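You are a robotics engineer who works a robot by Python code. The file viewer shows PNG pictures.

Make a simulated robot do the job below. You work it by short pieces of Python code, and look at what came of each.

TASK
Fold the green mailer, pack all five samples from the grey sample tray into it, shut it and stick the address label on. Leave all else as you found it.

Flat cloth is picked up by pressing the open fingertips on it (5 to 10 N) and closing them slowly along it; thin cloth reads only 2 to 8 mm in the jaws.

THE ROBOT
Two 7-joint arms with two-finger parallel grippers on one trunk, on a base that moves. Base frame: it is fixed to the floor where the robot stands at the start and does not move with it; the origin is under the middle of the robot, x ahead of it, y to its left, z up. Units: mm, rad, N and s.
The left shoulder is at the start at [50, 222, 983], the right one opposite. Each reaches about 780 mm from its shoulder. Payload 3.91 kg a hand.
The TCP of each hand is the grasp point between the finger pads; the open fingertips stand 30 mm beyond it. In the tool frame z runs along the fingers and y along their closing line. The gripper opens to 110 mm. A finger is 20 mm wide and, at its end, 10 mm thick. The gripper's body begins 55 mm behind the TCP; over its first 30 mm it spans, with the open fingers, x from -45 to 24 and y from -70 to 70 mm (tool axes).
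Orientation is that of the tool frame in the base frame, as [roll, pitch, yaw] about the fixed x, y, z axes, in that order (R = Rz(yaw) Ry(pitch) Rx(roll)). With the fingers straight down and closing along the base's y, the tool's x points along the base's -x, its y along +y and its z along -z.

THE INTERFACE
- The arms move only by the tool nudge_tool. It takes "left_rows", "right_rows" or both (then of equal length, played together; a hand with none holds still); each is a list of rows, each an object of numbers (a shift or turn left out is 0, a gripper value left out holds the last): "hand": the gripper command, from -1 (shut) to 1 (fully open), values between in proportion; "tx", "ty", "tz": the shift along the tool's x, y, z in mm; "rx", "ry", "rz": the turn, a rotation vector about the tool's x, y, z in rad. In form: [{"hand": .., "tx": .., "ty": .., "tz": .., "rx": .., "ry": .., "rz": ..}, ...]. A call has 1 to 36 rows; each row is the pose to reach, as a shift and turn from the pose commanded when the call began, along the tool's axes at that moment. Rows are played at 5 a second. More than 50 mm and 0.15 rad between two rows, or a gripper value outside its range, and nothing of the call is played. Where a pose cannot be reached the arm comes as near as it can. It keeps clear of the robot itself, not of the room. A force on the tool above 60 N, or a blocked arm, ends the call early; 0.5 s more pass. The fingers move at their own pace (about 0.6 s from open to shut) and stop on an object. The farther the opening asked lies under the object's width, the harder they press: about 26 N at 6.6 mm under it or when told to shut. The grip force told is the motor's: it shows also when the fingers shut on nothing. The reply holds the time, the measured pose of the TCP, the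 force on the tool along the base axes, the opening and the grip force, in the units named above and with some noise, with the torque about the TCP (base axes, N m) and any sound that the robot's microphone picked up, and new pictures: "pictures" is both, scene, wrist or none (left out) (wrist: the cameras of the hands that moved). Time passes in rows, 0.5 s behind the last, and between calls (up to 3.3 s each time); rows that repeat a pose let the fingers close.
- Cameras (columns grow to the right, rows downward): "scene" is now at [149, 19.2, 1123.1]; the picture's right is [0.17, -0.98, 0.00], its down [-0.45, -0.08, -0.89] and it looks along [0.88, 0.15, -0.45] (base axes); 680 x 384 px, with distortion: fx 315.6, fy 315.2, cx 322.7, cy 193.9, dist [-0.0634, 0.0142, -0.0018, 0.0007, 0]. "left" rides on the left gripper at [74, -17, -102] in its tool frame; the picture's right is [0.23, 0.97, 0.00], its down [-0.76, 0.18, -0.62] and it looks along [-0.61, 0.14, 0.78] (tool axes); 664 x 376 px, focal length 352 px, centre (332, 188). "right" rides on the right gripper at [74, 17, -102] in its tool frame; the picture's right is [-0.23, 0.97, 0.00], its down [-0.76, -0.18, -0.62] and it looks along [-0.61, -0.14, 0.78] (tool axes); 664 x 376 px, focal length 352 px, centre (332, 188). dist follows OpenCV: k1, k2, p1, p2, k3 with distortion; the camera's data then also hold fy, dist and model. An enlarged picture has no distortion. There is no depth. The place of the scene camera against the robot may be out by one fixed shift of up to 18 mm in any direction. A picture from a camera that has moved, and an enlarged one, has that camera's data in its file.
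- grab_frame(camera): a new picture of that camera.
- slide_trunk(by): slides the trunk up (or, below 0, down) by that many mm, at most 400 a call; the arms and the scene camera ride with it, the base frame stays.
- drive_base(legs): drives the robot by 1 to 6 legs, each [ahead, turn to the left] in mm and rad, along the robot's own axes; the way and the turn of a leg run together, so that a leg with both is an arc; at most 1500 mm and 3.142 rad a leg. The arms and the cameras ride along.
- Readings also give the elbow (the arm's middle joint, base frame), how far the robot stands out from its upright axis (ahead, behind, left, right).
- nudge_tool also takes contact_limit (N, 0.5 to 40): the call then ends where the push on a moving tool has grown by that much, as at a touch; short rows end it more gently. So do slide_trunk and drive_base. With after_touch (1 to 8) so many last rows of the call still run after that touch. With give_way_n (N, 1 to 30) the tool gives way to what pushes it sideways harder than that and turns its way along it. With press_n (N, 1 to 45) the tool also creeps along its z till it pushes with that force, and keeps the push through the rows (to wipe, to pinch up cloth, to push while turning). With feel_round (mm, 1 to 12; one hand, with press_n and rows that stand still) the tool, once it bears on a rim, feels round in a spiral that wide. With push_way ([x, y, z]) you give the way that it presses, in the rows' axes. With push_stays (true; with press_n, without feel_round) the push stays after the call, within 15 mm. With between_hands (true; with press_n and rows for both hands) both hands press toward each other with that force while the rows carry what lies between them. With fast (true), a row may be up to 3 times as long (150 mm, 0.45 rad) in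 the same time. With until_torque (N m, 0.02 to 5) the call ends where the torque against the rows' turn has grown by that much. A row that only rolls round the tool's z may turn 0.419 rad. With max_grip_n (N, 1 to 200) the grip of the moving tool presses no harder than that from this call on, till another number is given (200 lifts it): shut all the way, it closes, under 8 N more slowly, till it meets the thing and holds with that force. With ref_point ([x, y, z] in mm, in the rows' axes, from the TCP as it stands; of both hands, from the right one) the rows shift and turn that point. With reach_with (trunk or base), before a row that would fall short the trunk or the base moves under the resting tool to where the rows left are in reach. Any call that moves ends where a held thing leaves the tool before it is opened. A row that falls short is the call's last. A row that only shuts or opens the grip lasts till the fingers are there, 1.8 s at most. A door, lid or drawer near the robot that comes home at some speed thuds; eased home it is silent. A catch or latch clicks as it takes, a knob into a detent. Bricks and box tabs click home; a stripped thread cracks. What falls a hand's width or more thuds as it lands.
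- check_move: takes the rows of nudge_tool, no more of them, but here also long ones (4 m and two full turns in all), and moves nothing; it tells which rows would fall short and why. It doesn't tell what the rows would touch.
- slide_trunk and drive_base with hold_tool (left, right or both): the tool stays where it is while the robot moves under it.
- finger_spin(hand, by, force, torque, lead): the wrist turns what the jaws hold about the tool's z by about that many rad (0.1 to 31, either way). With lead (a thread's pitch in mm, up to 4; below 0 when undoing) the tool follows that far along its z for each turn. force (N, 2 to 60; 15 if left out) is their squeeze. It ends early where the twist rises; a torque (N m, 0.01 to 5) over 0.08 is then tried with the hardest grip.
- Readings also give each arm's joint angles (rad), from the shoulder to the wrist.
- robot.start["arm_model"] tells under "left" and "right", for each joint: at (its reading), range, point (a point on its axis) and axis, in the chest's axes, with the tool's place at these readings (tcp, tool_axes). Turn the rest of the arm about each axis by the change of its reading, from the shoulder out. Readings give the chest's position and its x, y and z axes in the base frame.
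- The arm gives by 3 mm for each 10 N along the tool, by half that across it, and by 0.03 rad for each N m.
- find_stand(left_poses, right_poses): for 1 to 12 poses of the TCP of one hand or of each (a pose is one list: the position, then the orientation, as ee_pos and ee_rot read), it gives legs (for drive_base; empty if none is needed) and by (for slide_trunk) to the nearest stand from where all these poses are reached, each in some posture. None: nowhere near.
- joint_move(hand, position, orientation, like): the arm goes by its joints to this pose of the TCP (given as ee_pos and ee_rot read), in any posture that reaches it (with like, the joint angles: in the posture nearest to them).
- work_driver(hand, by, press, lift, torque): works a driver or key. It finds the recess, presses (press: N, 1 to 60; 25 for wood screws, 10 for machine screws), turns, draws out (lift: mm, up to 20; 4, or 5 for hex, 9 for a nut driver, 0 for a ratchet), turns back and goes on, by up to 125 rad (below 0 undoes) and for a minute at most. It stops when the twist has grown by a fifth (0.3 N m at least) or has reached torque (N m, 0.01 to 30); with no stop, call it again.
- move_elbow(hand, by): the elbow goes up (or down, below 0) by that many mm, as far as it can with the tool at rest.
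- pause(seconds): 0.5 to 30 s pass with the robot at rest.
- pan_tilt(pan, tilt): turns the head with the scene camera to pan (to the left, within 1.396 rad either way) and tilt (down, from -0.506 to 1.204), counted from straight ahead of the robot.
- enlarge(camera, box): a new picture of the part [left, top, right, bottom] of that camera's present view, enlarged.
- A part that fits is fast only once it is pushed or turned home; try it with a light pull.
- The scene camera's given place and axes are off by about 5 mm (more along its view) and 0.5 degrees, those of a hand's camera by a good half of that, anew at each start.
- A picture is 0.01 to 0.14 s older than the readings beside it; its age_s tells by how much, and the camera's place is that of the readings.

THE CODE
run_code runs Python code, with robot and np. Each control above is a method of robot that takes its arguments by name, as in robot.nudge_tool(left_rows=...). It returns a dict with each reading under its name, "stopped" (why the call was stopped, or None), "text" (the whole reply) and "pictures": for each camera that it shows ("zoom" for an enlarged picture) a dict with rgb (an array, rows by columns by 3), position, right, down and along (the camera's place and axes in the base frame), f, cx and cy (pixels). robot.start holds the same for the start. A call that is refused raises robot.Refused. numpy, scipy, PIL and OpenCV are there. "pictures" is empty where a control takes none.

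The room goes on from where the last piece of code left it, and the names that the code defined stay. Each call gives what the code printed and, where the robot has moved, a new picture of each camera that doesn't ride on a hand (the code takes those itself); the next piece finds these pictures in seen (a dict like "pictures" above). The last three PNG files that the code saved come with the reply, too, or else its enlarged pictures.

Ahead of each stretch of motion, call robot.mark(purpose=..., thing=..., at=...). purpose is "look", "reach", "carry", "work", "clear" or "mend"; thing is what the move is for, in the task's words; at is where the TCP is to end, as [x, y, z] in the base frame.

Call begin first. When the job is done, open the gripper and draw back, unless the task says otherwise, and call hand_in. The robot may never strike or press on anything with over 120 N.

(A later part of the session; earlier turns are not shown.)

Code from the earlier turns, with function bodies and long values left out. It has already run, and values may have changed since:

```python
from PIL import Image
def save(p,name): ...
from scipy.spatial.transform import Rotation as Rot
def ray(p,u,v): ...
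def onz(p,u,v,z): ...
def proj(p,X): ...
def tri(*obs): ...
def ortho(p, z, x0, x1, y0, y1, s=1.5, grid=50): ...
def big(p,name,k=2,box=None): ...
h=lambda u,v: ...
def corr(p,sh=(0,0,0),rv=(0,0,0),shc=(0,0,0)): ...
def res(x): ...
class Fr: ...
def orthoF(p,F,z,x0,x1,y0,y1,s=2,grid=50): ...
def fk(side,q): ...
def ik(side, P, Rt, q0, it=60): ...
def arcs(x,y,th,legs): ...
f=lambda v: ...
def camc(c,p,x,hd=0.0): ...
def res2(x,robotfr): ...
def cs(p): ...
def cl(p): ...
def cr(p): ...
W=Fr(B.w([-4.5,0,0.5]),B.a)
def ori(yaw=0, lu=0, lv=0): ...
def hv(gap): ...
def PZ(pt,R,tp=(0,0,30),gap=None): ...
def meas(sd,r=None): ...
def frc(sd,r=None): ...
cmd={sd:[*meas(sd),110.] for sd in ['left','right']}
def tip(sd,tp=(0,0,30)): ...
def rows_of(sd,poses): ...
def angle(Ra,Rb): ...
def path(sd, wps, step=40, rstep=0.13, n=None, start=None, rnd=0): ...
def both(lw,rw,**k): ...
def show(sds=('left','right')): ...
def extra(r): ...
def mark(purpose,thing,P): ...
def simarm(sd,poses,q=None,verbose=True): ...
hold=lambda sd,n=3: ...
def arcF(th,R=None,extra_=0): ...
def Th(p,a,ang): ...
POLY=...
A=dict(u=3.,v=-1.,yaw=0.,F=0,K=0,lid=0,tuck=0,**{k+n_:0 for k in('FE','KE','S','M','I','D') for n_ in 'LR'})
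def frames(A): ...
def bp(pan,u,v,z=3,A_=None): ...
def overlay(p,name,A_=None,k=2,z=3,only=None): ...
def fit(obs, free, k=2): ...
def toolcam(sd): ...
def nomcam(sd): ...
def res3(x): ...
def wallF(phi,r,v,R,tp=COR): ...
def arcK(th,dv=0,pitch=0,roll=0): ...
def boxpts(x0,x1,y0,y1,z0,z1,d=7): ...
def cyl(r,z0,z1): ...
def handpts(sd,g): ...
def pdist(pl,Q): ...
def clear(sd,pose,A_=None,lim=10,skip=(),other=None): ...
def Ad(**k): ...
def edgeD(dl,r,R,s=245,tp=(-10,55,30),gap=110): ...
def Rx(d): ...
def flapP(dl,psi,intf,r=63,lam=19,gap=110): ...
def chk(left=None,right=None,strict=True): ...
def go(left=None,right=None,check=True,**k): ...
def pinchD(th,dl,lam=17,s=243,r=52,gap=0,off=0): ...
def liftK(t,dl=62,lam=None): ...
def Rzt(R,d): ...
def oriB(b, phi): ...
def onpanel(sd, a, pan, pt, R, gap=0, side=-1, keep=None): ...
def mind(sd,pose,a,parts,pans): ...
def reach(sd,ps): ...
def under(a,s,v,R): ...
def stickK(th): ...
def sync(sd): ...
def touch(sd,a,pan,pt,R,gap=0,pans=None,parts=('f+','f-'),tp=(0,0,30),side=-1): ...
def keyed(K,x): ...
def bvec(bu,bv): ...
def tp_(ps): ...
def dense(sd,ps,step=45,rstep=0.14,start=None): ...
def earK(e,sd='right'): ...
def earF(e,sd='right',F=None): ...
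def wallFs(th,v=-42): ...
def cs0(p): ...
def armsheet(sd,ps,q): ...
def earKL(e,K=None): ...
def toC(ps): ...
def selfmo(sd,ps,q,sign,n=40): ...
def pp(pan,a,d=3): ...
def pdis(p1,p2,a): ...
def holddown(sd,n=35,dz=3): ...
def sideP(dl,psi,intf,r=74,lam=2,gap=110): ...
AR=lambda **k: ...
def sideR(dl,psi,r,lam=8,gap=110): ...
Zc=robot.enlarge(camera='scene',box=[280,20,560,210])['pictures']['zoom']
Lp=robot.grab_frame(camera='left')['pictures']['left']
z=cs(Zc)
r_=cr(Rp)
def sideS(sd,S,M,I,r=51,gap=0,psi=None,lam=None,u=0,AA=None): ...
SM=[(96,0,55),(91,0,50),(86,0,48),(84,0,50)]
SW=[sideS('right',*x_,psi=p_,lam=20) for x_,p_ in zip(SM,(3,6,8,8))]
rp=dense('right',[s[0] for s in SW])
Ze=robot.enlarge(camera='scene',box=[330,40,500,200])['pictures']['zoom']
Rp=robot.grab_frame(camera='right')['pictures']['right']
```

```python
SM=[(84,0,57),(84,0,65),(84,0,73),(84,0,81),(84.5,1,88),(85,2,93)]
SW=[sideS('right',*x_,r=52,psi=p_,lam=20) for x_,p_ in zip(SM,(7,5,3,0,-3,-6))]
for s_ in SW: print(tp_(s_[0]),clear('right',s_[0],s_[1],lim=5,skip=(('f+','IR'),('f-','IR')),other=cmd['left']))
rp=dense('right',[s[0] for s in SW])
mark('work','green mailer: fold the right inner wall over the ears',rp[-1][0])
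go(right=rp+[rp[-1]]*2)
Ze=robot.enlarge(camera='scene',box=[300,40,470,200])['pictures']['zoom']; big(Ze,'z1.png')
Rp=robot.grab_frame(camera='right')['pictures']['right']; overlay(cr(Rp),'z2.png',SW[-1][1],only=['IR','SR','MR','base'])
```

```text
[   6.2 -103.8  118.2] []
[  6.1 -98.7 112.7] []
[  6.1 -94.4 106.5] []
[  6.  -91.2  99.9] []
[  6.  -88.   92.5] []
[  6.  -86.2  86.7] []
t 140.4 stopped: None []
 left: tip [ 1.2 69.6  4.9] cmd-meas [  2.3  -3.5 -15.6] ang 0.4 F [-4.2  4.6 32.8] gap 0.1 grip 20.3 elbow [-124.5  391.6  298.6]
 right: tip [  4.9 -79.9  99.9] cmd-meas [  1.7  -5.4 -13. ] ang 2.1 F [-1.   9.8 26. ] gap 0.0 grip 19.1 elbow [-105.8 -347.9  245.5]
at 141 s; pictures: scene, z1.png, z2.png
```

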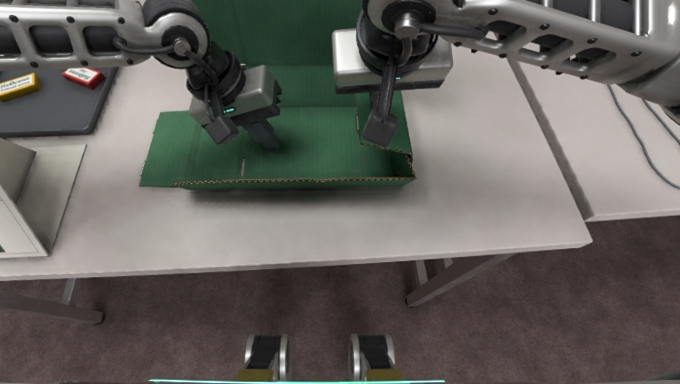

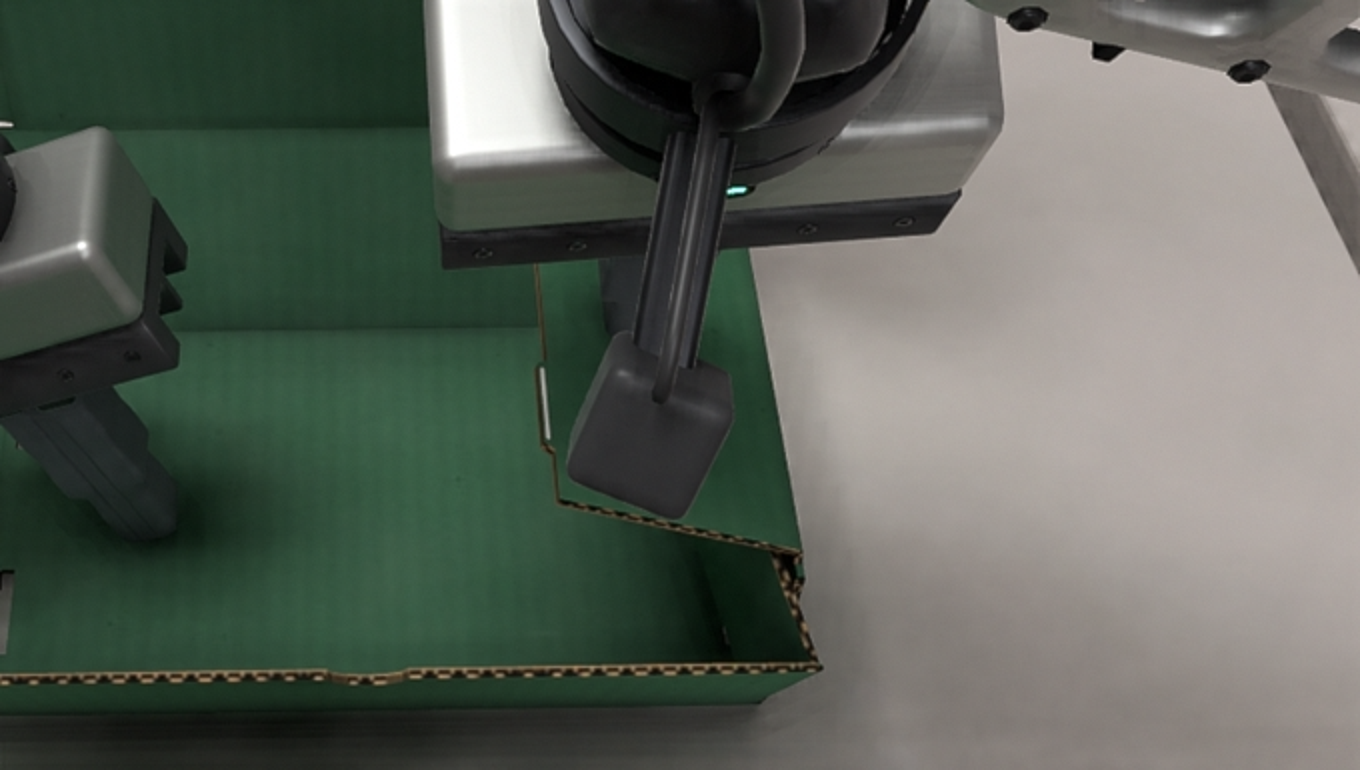

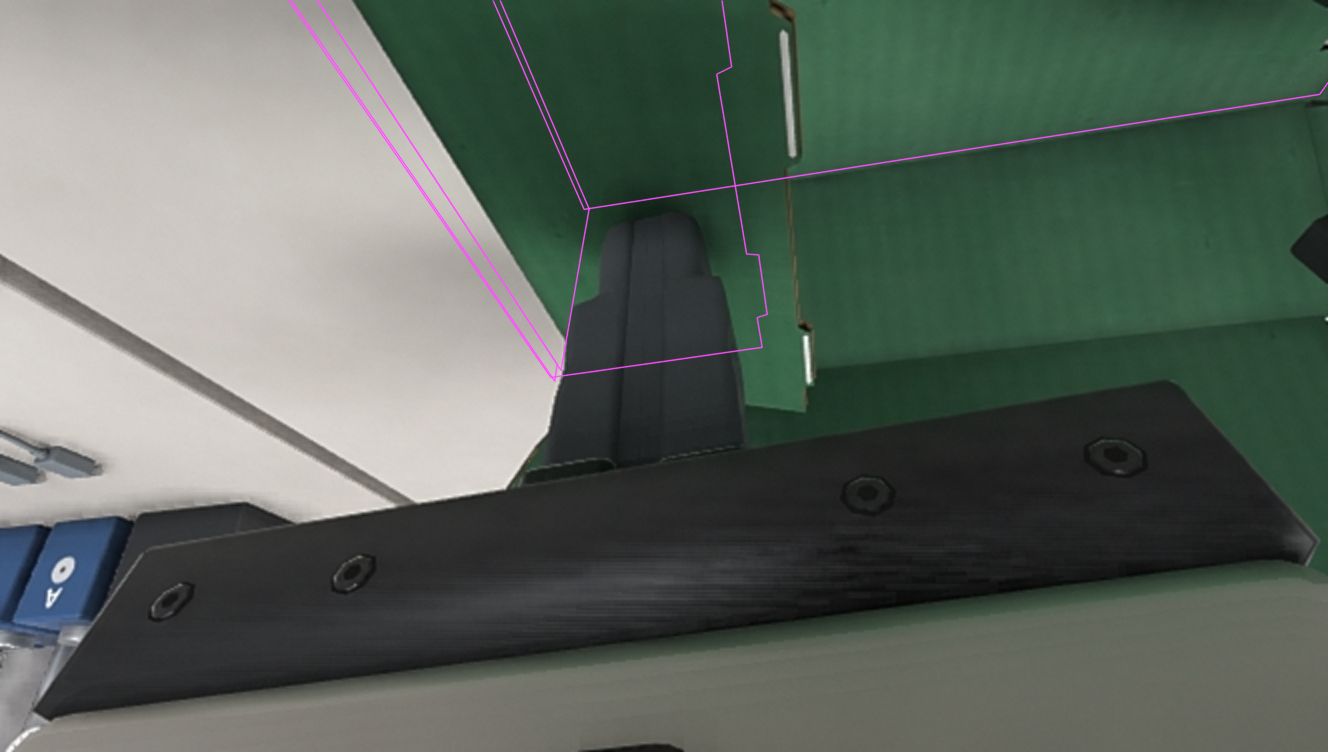

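```python
st=robot.pause(seconds=2); show()
Ze2=robot.enlarge(camera='scene',box=[300,40,470,200])['pictures']['zoom']
Zc=robot.enlarge(camera='scene',box=[120,0,480,220])['pictures']['zoom']
z=cs(Ze); A.update(SR=94,MR=0,IR=64)
r_=cr(Rp); r_['position']=r_['position']+W.R@np.array([-1.5,3.5,0])
fit([(z,'IR',(-72.5,-275.5,1.5),(559,500)),(z,'IR',(-76,-205,1.5),(799,553)),(z,'F',(-150.5,-122.5,1.5),(819,667)),(z,'K',(151,114,3),(10,127)),(r_,'IR',(72.5,-275.5,0),(806,411))],['SR','IR','F','K'])
Image.fromarray(np.hstack([Ze['rgb'],Ze2['rgb']])).save('z1.png'); overlay(cs(Zc),'z2.png')
```

```text
left: tip [ 1.2 69.5  5. ] cmd-meas [  2.2  -3.3 -15.7] ang 0.4 F [-4.4  5.2 32.2] gap 0.1 grip 19.5 elbow [-120.3  389.6  301.1]
 right: tip [  5.2 -82.1  95.2] cmd-meas [ 1.3 -3.4 -8.4] ang 1.6 F [ 0.4  7.4 18.8] gap 0.0 grip 18.6 elbow [-109.3 -349.5  246.5]
{'SR': 95.7, 'IR': 66.8, 'F': 69.3, 'K': 66.1} res [-0.3  0.8 -0.1  1.5  1.  -0.   2.8  1.5 -0.4  0.6]
at 143 s; pictures: scene, z1.png, z2.png
```

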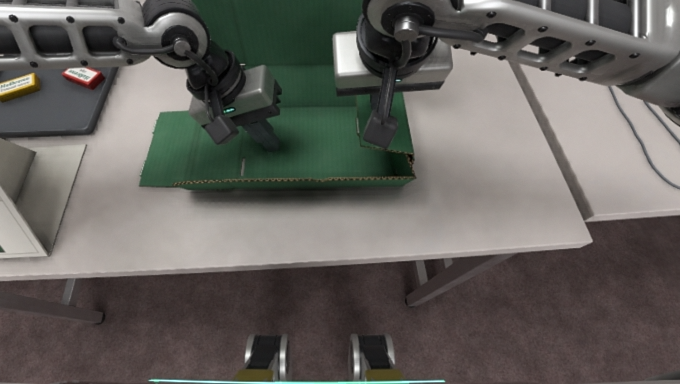

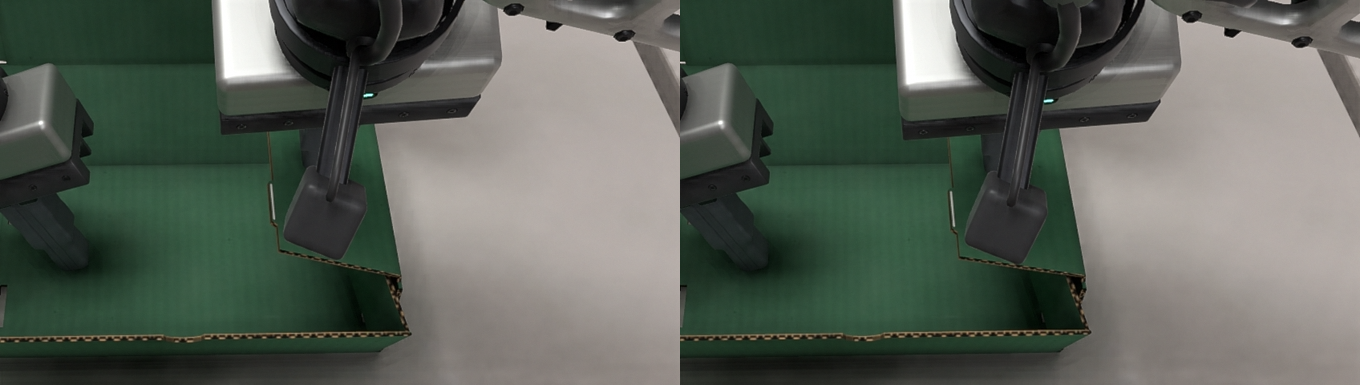

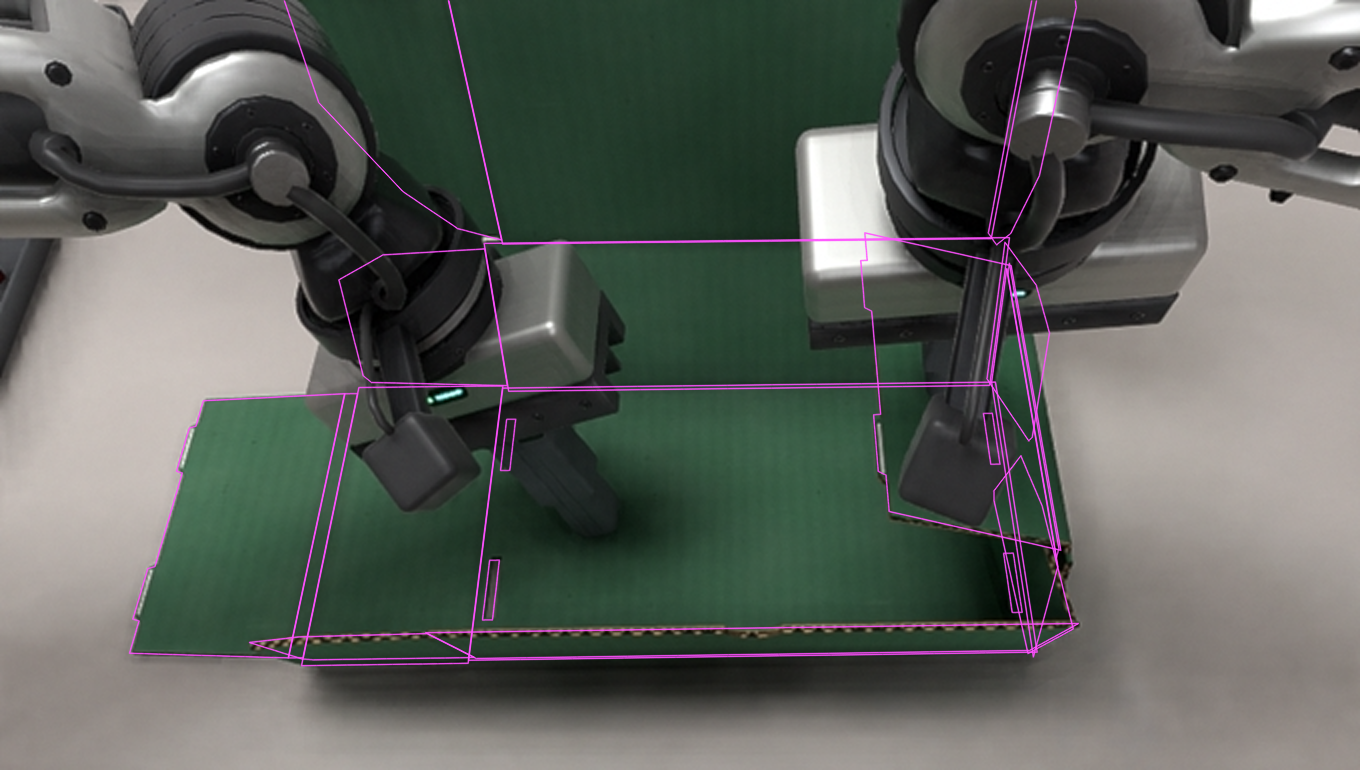

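```python
A.update(SR=95,MR=0,IR=71,F=70,K=66,DR=65,KER=100,FER=100,KEL=-4,FEL=0)
AL=lambda **k: Ad(**{**dict(u=A['u']+0.5,v=A['v']-1),**k})
EKL=[(-5,-0.5,0.12,15),(25,-0.48,0.18,15),(50,-0.42,0.28,15),(70,-0.38,0.32,14),(90,-0.36,0.32,12),(130,-0.4,0.24,8),(178,-0.42,0.1,3)]
def earKL(e):
    bu,bv,ph=keyed(EKL,e); a=AL(KEL=e); R=oriB(bvec(bu,bv),ph)
    if e<60:
        Ts=frames(a); T=Ts['KEL']; ps=PZ((T@[np.interp(e,[0,60],[116,106]),np.interp(e,[0,60],[184,180]),-75,1])[:3],R,(0,0,30),0); n=T[:3,2]; D=handpts('left',0); X=np.vstack([D['f+'],D['f-']])@R.T+ps[0]; d=0
        for it in range(25):
            m=pdist(POLY['KEL'],(X+n*d-T[:3,3])@T[:3,:3]).min(); d+=m
            if m<0.2: break
        return (ps[0]+n*d,R,0),a
    return touch('left',a,'KEL',(np.interp(e,[60,110],[106,102]),179),R),a
es=[-4,8,22,37,52,67,82,97,112,127,141,154,165,174]; q=None; RHp=(*meas('right'),0)
SW=[earKL(e) for e in es]
for e,(ps,a) in zip(es,SW):
    q=simarm('left',path('left',[ps]) if q is None else [ps],q,verbose=False)
    print(e,tp_(ps),round(reach('left',ps)),clear('left',ps,a,lim=10,skip=(('f+','KEL'),('f-','KEL')),other=RHp),armsheet('left',ps,q),np.round(q[[4,6]],2).tolist())
```

```text
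-4 [147.2 183.4  12.8] 424 ['f+-table 6', 'f--table 8', 'body-DL -1'] (137, 13, 52, array([-137.5,  413.3,  308.9])) [-2.11, -1.69]
8 [130.8 192.5  18.6] 408 ['body-DL -1'] (117, 12, 65, array([-151.6,  429.4,  312.5])) [-2.11, -1.7]
22 [110.6 197.3  25. ] 389 [] (101, 15, 79, array([-166.9,  444.5,  315.6])) [-2.1, -1.69]
37 [ 87.2 194.1  32.7] 371 [] (88, 20, 93, array([-181.6,  457.2,  318.8])) [-2.05, -1.72]
52 [ 61.8 176.3  41.4] 351 [] (92, 30, 99, array([-188.7,  462.6,  320.7])) [-2.01, -1.7]
67 [ 49.6 160.7  44.8] 344 [] (100, 37, 97, array([-186. ,  460.6,  321.5])) [-1.97, -1.69]
82 [ 42.  146.3  47. ] 340 [] (114, 42, 92, array([-178.9,  455.1,  322.6])) [-1.97, -1.68]
97 [ 38.4 129.5  47.3] 337 [] (134, 47, 82, array([-166.2,  444.2,  323. ])) [-2.01, -1.62]
112 [ 39.3 113.2  45.9] 338 [] (158, 49, 70, array([-151. ,  429.3,  322.8])) [-2.07, -1.56]
127 [43.4 99.6 44.1] 342 [] (179, 49, 59, array([-137.2,  413.7,  322.7])) [-2.11, -1.52]
141 [50.4 87.9 41.1] 352 [] (200, 48, 48, array([-123.4,  395.7,  323.3])) [-2.12, -1.51]
154 [59.6 78.6 37. ] 365 [] (219, 47, 40, array([-111.9,  378.2,  323.7])) [-2.12, -1.52]
165 [69.2 72.7 32.8] 378 [] (232, 46, 36, array([-103.8,  363.9,  323.5])) [-2.11, -1.54]
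174 [78.  69.6 28.9] 389 ['f+-K 6', 'f--K 6'] (242, 47, 35, array([-98.3, 353.1, 323.1])) [-2.1, -1.56]
at 143 s; pictures: none, as the robot has not moved
```

```python
EKL=[(-5,-0.5,0.12,-14),(25,-0.48,0.17,-10),(50,-0.42,0.26,-2),(70,-0.38,0.32,4),(90,-0.36,0.32,8),(130,-0.4,0.24,8),(178,-0.42,0.1,3)]
def earKL(e):
    bu,bv,ph=keyed(EKL,e); a=AL(KEL=e); R=oriB(bvec(bu,bv),ph)
    if e<60:
        T=frames(a)['KEL']; ps=PZ((T@[np.interp(e,[0,60],[127,108]),np.interp(e,[0,60],[187,181]),-75,1])[:3],R,(0,0,30),0); n=T[:3,2]; D=handpts('left',0); X=np.vstack([D['f+'],D['f-']])@R.T+ps[0]; d=0
        for it in range(25):
            m=pdist(POLY['KEL'],(X+n*d-T[:3,3])@T[:3,:3]).min(); d+=m
            if m<0.2: break
        return (ps[0]+n*d,R,0),a
    return touch('left',a,'KEL',(np.interp(e,[60,110],[108,102]),179),R),a
SW=[earKL(e) for e in es]; P,R,g=SW[0][0]
Rl=cmd['left'][1]; s0=PZ([1,70,18],Rl,gap=0)
app=[PZ([1,69.5,5],Rl,gap=0),s0]+path('left',[PZ([35,170,50],oriB(bvec(-0.25,0.15),-8)),PZ([85,226,68],oriB(bvec(-0.48,0.04),-14)),PZ([138,222,56],oriB(bvec(-0.54,0.06),-14)),(P+[7,4,4],R,0)],step=28,rnd=0.5,start=s0)
q=None
for ps,a in [(p,AL()) for p in app]+SW:
    q=simarm('left',[ps],q,verbose=False)
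    print(tp_(ps),round(reach('left',ps)),clear('left',ps,a,lim=9,other=RHp),armsheet('left',ps,q))
```

```text
[ 1.  69.5  5. ] 394 ['f+-table 1', 'f+-base -1', 'f--table 5', 'f--base 2'] (186, 31, 35, array([-121.6,  391.1,  300.6]))
[ 1. 70. 18.] 391 [] (185, 34, 39, array([-122.7,  393.5,  306.9]))
[ 9.8 96.2 26. ] 380 [] (171, 38, 52, array([-131.4,  406.3,  318. ]))
[ 18.7 122.3  34.3] 370 [] (158, 41, 64, array([-141.4,  418.8,  327.3]))
[ 27.6 148.4  42.8] 361 [] (146, 44, 77, array([-152.7,  431. ,  335. ]))
[ 39.  173.3  50.9] 355 [] (135, 46, 89, array([-163.8,  441.5,  340.5]))
[ 57.6 195.3  57.8] 353 [] (124, 44, 97, array([-172.1,  448.8,  343.2]))
[ 76.9 216.5  64.7] 353 [] (112, 41, 104, array([-179.7,  455.1,  344.3]))
[100.4 224.8  64.5] 366 [] (106, 33, 100, array([-177.1,  453.1,  341.9]))
[127.  222.5  58.2] 387 [] (106, 23, 89, array([-165.9,  443.7,  337. ]))
[143.9 210.3  45.8] 407 ['body-DL 4'] (114, 17, 75, array([-152.6,  430.9,  330.3]))
[153.8 190.7  29. ] 426 ['f--KEL 8', 'body-DL -1'] (129, 14, 59, array([-138.7,  415.5,  321.7]))
[146.8 186.7  25. ] 420 ['f+-KEL 8', 'f--KEL -0', 'body-DL -1'] (131, 16, 59, array([-139.3,  416.2,  319.9]))
[130.5 194.6  29.5] 405 ['f+-KEL 8', 'f--KEL 0', 'body-DL -1'] (115, 15, 70, array([-152.6,  430.9,  321.9]))
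[111.9 199.   32.9] 388 ['f--KEL 0'] (101, 17, 82, array([-166.2,  444.2,  322.7]))
[ 85.5 193.   39.4] 367 ['f--KEL 0'] (93, 24, 94, array([-180.5,  456.4,  323.4]))
[ 61.3 175.9  45.1] 349 ['f--KEL -0'] (97, 34, 99, array([-186.7,  461.2,  322.6]))
[ 50.  159.9  46.5] 344 ['f--KEL 0'] (102, 37, 97, array([-185.6,  460.3,  320.3]))
[ 42.4 145.6  48. ] 340 ['f--KEL -0'] (114, 42, 91, array([-179.3,  455.3,  319.4]))
[ 38.7 129.   47.8] 338 ['f--KEL 0'] (135, 46, 80, array([-167.1,  444.8,  318.4]))
[ 39.2 113.4  45.9] 338 ['f+-KEL 8', 'f--KEL 0'] (158, 48, 68, array([-152.5,  430.7,  317.2]))
[43.4 99.6 44.1] 342 ['f+-KEL 7', 'f--KEL 0'] (179, 47, 57, array([-138.7,  415.3,  316.1]))
[50.4 87.9 41.1] 352 ['f+-KEL 6', 'f--KEL -0'] (200, 46, 46, array([-124.9,  397.5,  316.4]))
[59.6 78.6 37. ] 365 ['f+-KEL 4', 'f--KEL -0'] (219, 44, 37, array([-113.3,  380.1,  316.6]))
[69.2 72.7 32.8] 378 ['f+-KEL 2', 'f--KEL -0'] (232, 43, 32, array([-105.1,  365.9,  316.5]))
[78.  69.6 28.9] 389 ['f+-K 6', 'f+-KEL 1', 'f--K 6', 'f--KEL 0'] (242, 43, 31, array([-99.5, 355.2, 316.1]))
at 143 s; pictures: none, as the robot has not moved
```

```python
EKL=[(-5,-0.54,0.12,-6),(25,-0.5,0.17,-4),(50,-0.42,0.26,0),(70,-0.38,0.32,4),(90,-0.36,0.32,8),(130,-0.4,0.24,8),(178,-0.42,0.1,3)]
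def earKL(e):
    bu,bv,ph=keyed(EKL,e); a=AL(KEL=e); R=oriB(bvec(bu,bv),ph)
    if e<60:
        T=frames(a)['KEL']; ps=PZ((T@[140,np.interp(e,[0,60],[184,181]),0,1])[:3],R,(0,0,30-np.interp(e,[0,55],[13,30])),0)
        n=T[:3,2]-R[:,2]*(T[:3,2]@R[:,2]); n/=np.linalg.norm(n); D=handpts('left',0); X=np.vstack([D['f+'],D['f-']])@R.T+ps[0]; d=-40
        for it in range(25):
            m=pdist(POLY['KEL'],(X+n*d-T[:3,3])@T[:3,:3]).min(); d+=m
            if m<0.2: break
        return (ps[0]+n*d,R,0),a
    return touch('left',a,'KEL',(np.interp(e,[60,110],[110,102]),179),R),a
SW=[earKL(e) for e in es]; P,R,g=SW[0][0]; xo=-R[:,0]*6
app=[PZ([1,69.5,5],Rl,gap=0),s0]+path('left',[PZ([30,150,62],oriB(bvec(-0.28,0.2),-3)),(P+xo-R[:,2]*45,R,0),(P+xo,R,0)],step=24,rstep=0.1,rnd=0.4,start=s0)
q=None
for ps,a in [(p,AL()) for p in app]+SW[:7]:
    q=simarm('left',[ps],q,verbose=False)
    print(tp_(ps),round(reach('left',ps)),clear('left',ps,a,lim=9,other=RHp),armsheet('left',ps,q))
```

```text
[ 1.  69.5  5. ] 394 ['f+-table 1', 'f+-base -1', 'f--table 5', 'f--base 2'] (186, 31, 35, array([-121.6,  391.1,  300.6]))
[ 1. 70. 18.] 391 [] (185, 34, 39, array([-122.7,  393.5,  306.9]))
[ 8.1 89.5 28.4] 378 [] (173, 39, 51, array([-130.9,  405.6,  317.7]))
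[ 15.2 109.1  39.1] 365 [] (162, 44, 63, array([-140.2,  417.4,  327. ]))
[ 22.3 128.6  49.9] 354 [] (154, 49, 75, array([-150.6,  428.7,  334.7]))
[ 30.4 147.4  60.6] 344 [] (146, 53, 87, array([-160.8,  438.7,  340.7]))
[ 48.4 159.6  68.7] 346 [] (141, 53, 92, array([-165.1,  442.5,  343.4]))
[ 68.8 170.2  76.3] 350 [] (135, 51, 94, array([-167.2,  444.4,  344.9]))
[ 89.1 180.8  84. ] 355 [] (130, 48, 96, array([-169.1,  445.9,  345.8]))
[108.2 189.4  88. ] 361 [] (125, 43, 95, array([-169. ,  446. ,  344.7]))
[120.7 188.1  72.3] 376 ['f--KEL 6'] (124, 35, 85, array([-160.6,  438.6,  338.1]))
[132.5 185.4  54. ] 392 ['f+-KEL 8', 'f--KEL 4', 'body-DL 1'] (126, 26, 74, array([-151.6,  429.9,  329.9]))
[127.5 185.8  50.7] 388 ['f+-KEL 2', 'f--KEL 0', 'body-DL 6'] (125, 27, 75, array([-153.5,  431.9,  328.4]))
[117.6 189.2  53.1] 381 ['f+-KEL 4', 'f--KEL 0'] (116, 28, 82, array([-161.4,  439.7,  329.7]))
[105.4 187.6  53.3] 372 ['f+-KEL 5', 'f--KEL 0'] (111, 29, 86, array([-167.5,  445.3,  329.6]))
[ 93.5 180.   52.3] 369 ['f+-KEL 7', 'f--KEL 0'] (107, 29, 89, array([-171.2,  448.6,  328.8]))
[ 82.7 166.7  50.3] 369 ['f+-KEL 8', 'f--KEL 0'] (106, 30, 88, array([-170.9,  448.4,  326.8]))
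[ 50.7 160.   48.1] 345 ['f--KEL 0'] (102, 38, 98, array([-184.9,  459.8,  323.3]))
[ 42.8 145.6  49.1] 340 ['f--KEL -0'] (114, 42, 92, array([-178.6,  454.8,  322.4]))
at 143 s; pictures: none, as the robot has not moved
```

```python
mark('reach','green mailer: back left ear',app[-1][0])
go(left=app+[app[-1]])
Lp=robot.grab_frame(camera='left')['pictures']['left']; overlay(cl(Lp),'z2.png',AL())
Zc=robot.enlarge(camera='scene',box=[100,0,460,220])['pictures']['zoom']; overlay(cs(Zc),'z1.png')
```

```text
t 146.0 stopped: None []
 left: tip [128.9 188.5  52.6] cmd-meas [ 3.4 -2.9  1.3] ang 0.6 F [0.6 0.2 0.4] gap 0.1 grip 20.0 elbow [-151.5  434.1  324.2]
 right: tip [  6.2 -83.6  90.4] cmd-meas [-0.1 -2.1 -3.7] ang 0.9 F [-0.4  4.7 12. ] gap 0.0 grip 18.9 elbow [-108.  -348.1  246.1]
at 146 s; pictures: scene, z2.png, z1.png
```

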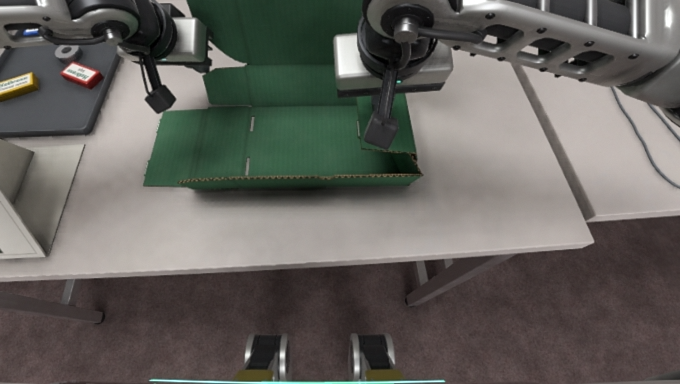

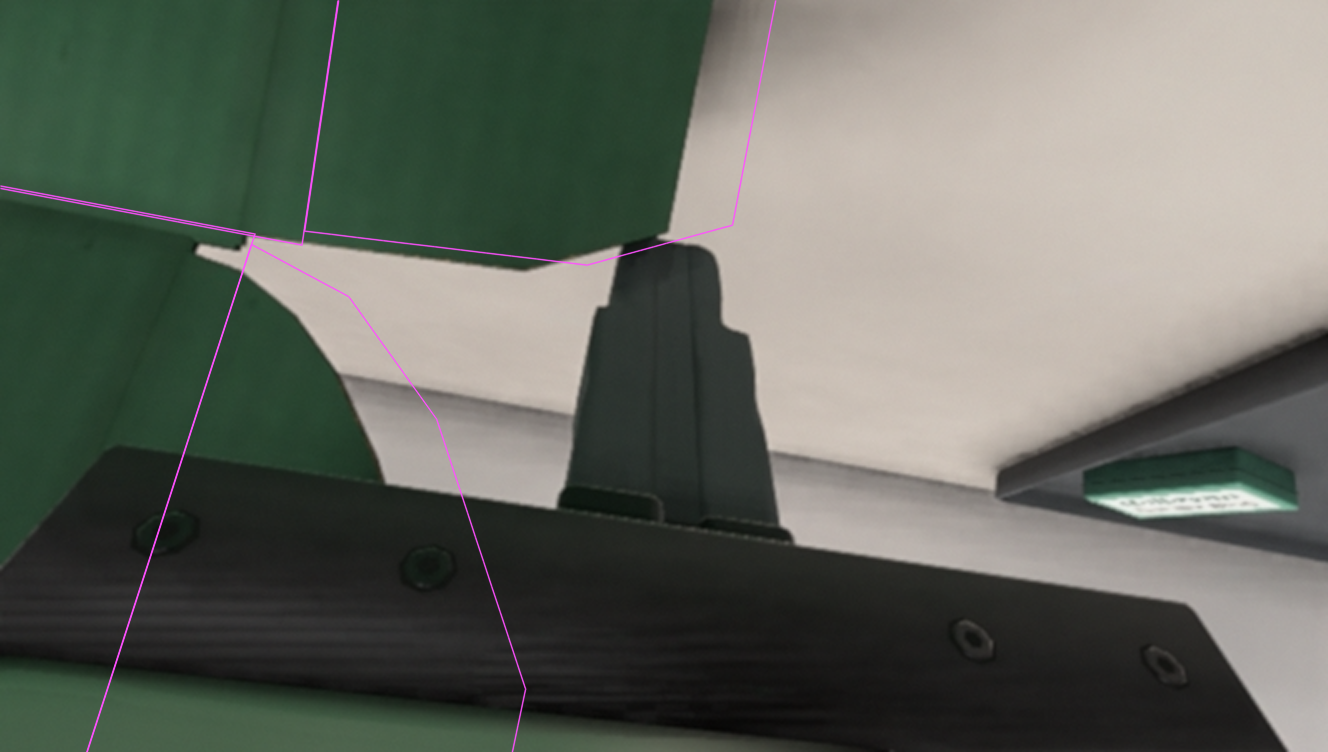

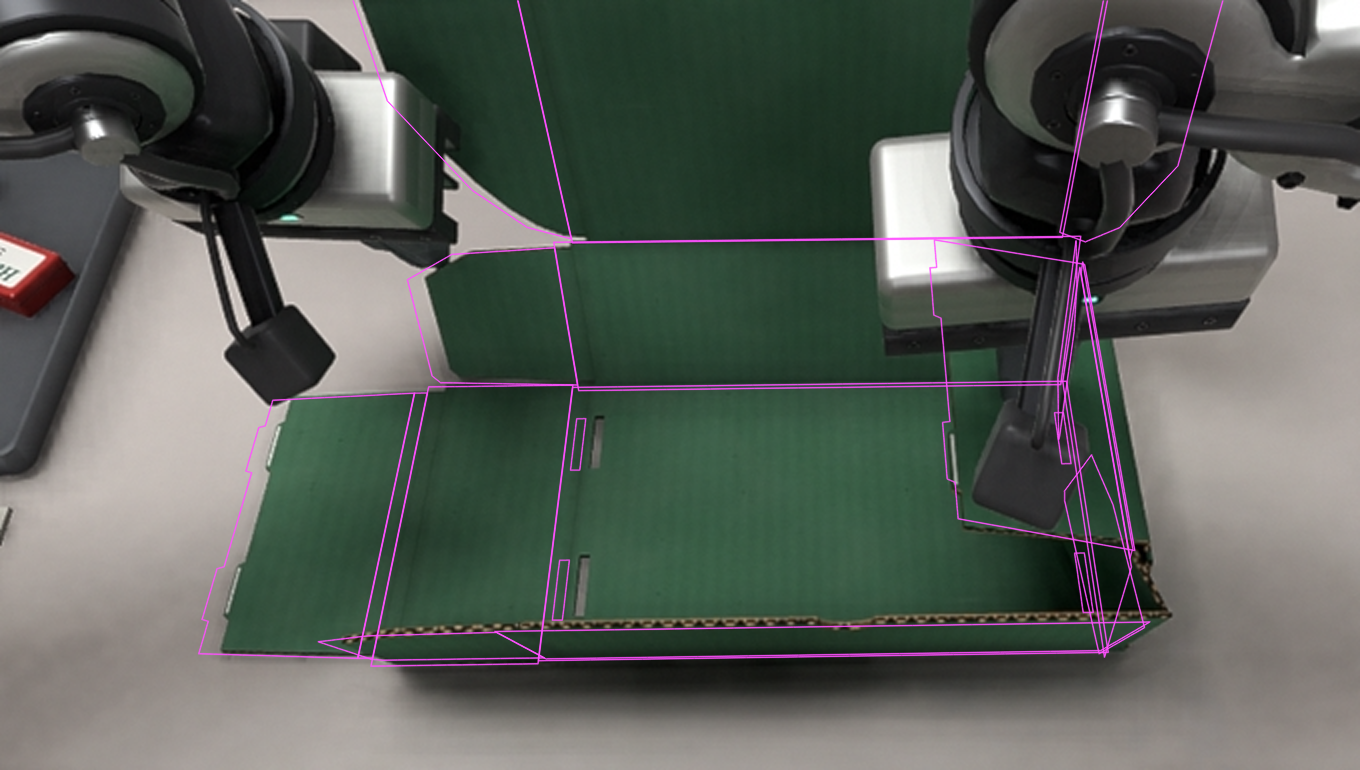

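```python
Sx=cs(robot.grab_frame(camera='scene')['pictures']['scene'])
Lp=cl(robot.grab_frame(camera='left')['pictures']['left'])
Rp=cr(robot.grab_frame(camera='right')['pictures']['right'])
a=Ad(v=-8,F=73,K=67,SR=89,IR=78)
overlay(Sx,'o1.png',a); overlay(Lp,'o2.png',a); overlay(Rp,'o3.png',a)
show()
```

```text
left: tip [128.9 188.5  52.6] cmd-meas [ 3.4 -2.9  1.3] ang 0.6 F [0.6 0.2 0.4] gap 0.1 grip 20.0 elbow [-151.5  434.1  324.2]
 right: tip [  6.2 -83.6  90.4] cmd-meas [-0.1 -2.1 -3.7] ang 0.9 F [-0.4  4.7 12. ] gap 0.0 grip 18.9 elbow [-108.  -348.1  246.1]
at 146 s; pictures: o1.png, o2.png, o3.png
```

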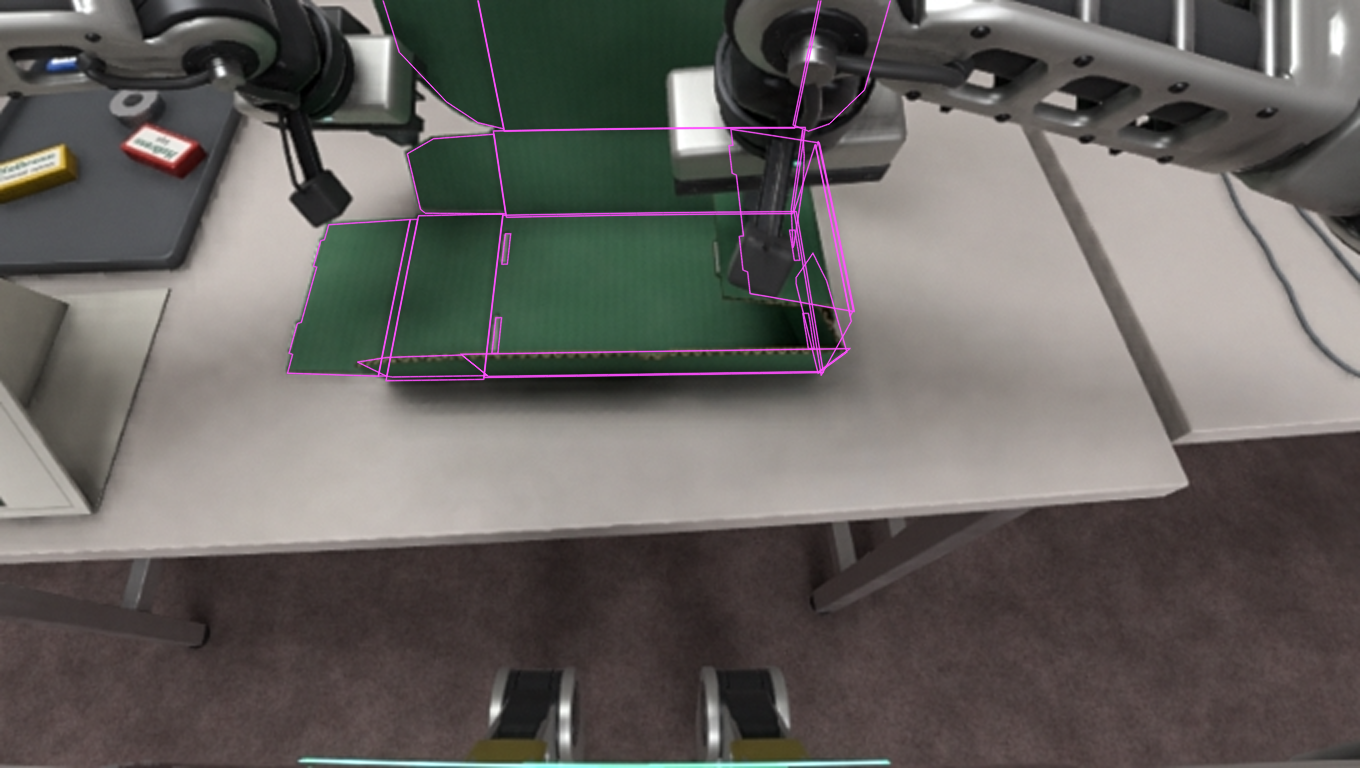

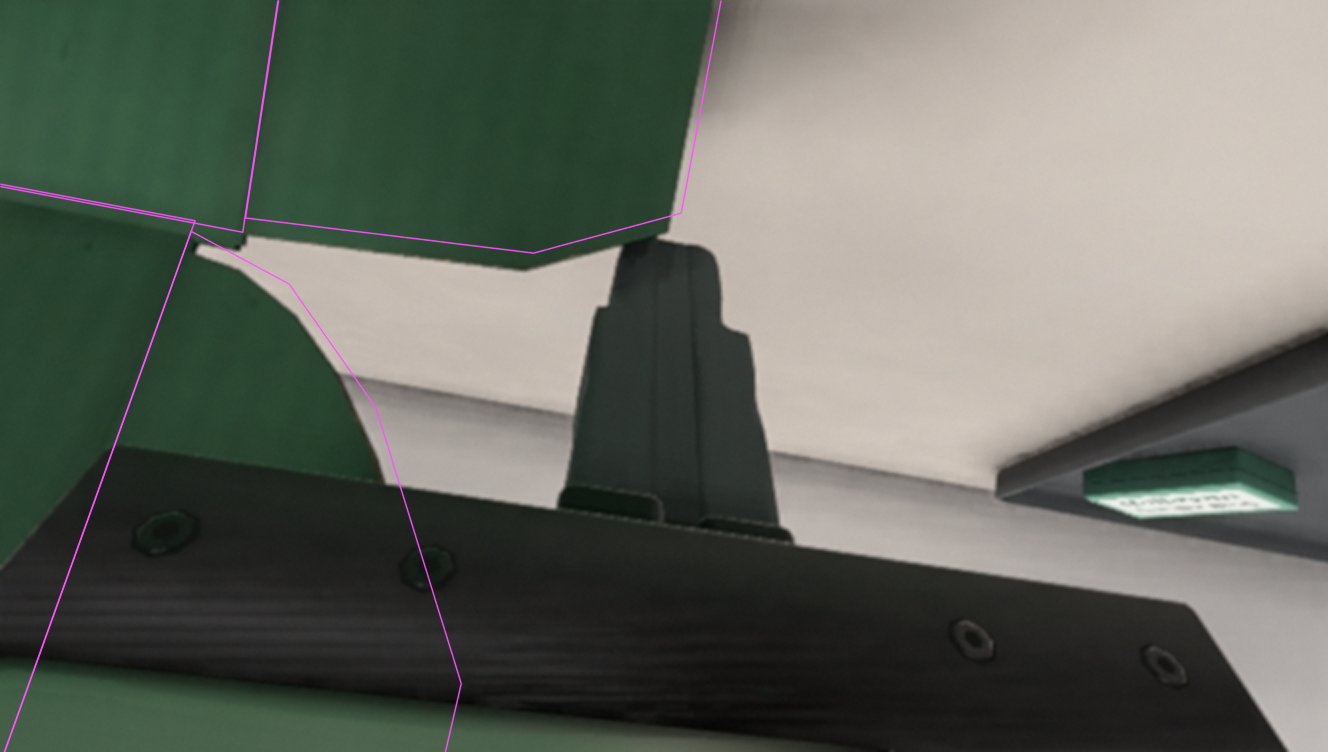

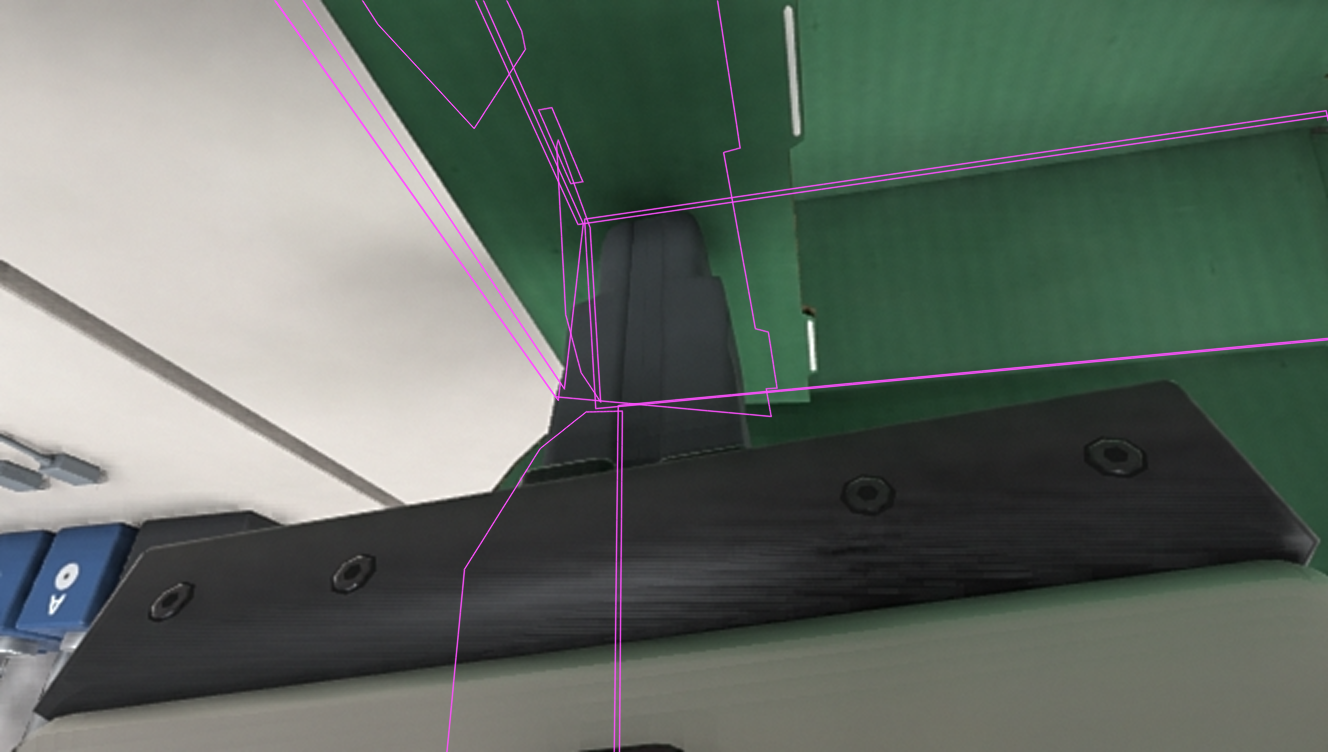

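```python
A.update(v=-8,F=73,K=66,SR=97,IR=72)
fit([(Lp,'KEL',(133,196.5),(670,232)),(Lp,'KEL',(145,172),(524,270)),(Lp,'KEL',(148.5,122.5),(247,237)),(Sx,'KEL',(133,196.5),(407,153)),(Sx,'IL',(-72.5,275.5),(286,372)),(Sx,'IL',(72.5,275.5),(326,224))],['K','KEL','v'])
fit([(Sx,'IR',(-72.5,-275.5,0),(722,297)),(Rp,'IR',(55,-278.5,0),(816,370)),(Rp,'IR',(72.5,-275.5,0),(808,402)),(Rp,'IR',(-27,-275.5,0),(791,150))],['SR','IR'])
overlay(Sx,'o1.png'); overlay(Lp,'o2.png'); overlay(Rp,'o3.png')
es=[-4,8,22,37,52,67,82,97,112,127,141,154,165,174]
q=None
for e in es:
    ps,a=earKL(e); q=simarm('left',[ps],q,verbose=False)
    print(e,tp_(ps),round(reach('left',ps)),clear('left',ps,a,lim=6,other=tuple(cmd['right'])),armsheet('left',ps,q)[:3])
```

```text
{'K': 67.6, 'KEL': -16.9, 'v': -7.7} res [-1.  -3.3  6.3 -5.8 -0.3 -9.8  4.  -3.4  0.3  0.4  0.9  0.1]
{'SR': 96.8, 'IR': 73.2} res [ 4.5 -1.3  1.5  4.4  0.9  3.3 -0.9 -6.9]
-4 [125.9 175.5  51.5] 385 ['f+-KEL 2', 'f--KEL 0', 'body-DL 3'] (135, 29, 69)
8 [116.  178.8  53.7] 377 ['f+-KEL 4', 'f--KEL 0'] (126, 30, 76)
22 [103.6 177.1  53.5] 369 ['f+-KEL 5', 'f--KEL 0'] (122, 32, 80)
37 [ 91.6 169.6  52.2] 366 ['f--KEL 0'] (117, 32, 83)
52 [ 80.8 156.4  49.9] 365 ['f--KEL 0'] (116, 33, 82)
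67 [ 49.4 149.8  47.2] 342 ['f--KEL -0'] (112, 39, 90)
82 [ 41.5 135.5  48. ] 338 ['f--KEL -0'] (125, 44, 85)
97 [ 37.6 118.8  47. ] 336 ['f--KEL -0'] (145, 47, 74)
112 [ 37.9 103.3  44.7] 337 ['f--KEL 0'] (168, 47, 61)
127 [42.1 89.6 43.1] 342 ['f--KEL 0'] (189, 46, 50)
141 [49.2 77.8 40.2] 352 ['f+-KEL 6', 'f--KEL -0'] (210, 43, 40)
154 [58.4 68.6 36.5] 366 ['f+-KEL 4', 'f--KEL -0'] (229, 41, 32)
165 [68.1 62.6 32.5] 379 ['f+-KEL 2', 'f--KEL -0'] (243, 41, 29)
174 [77.  59.4 28.9] 390 ['f+-KEL 1', 'f--KEL 0'] (252, 41, 29)
at 146 s; pictures: o1.png, o2.png, o3.png
```

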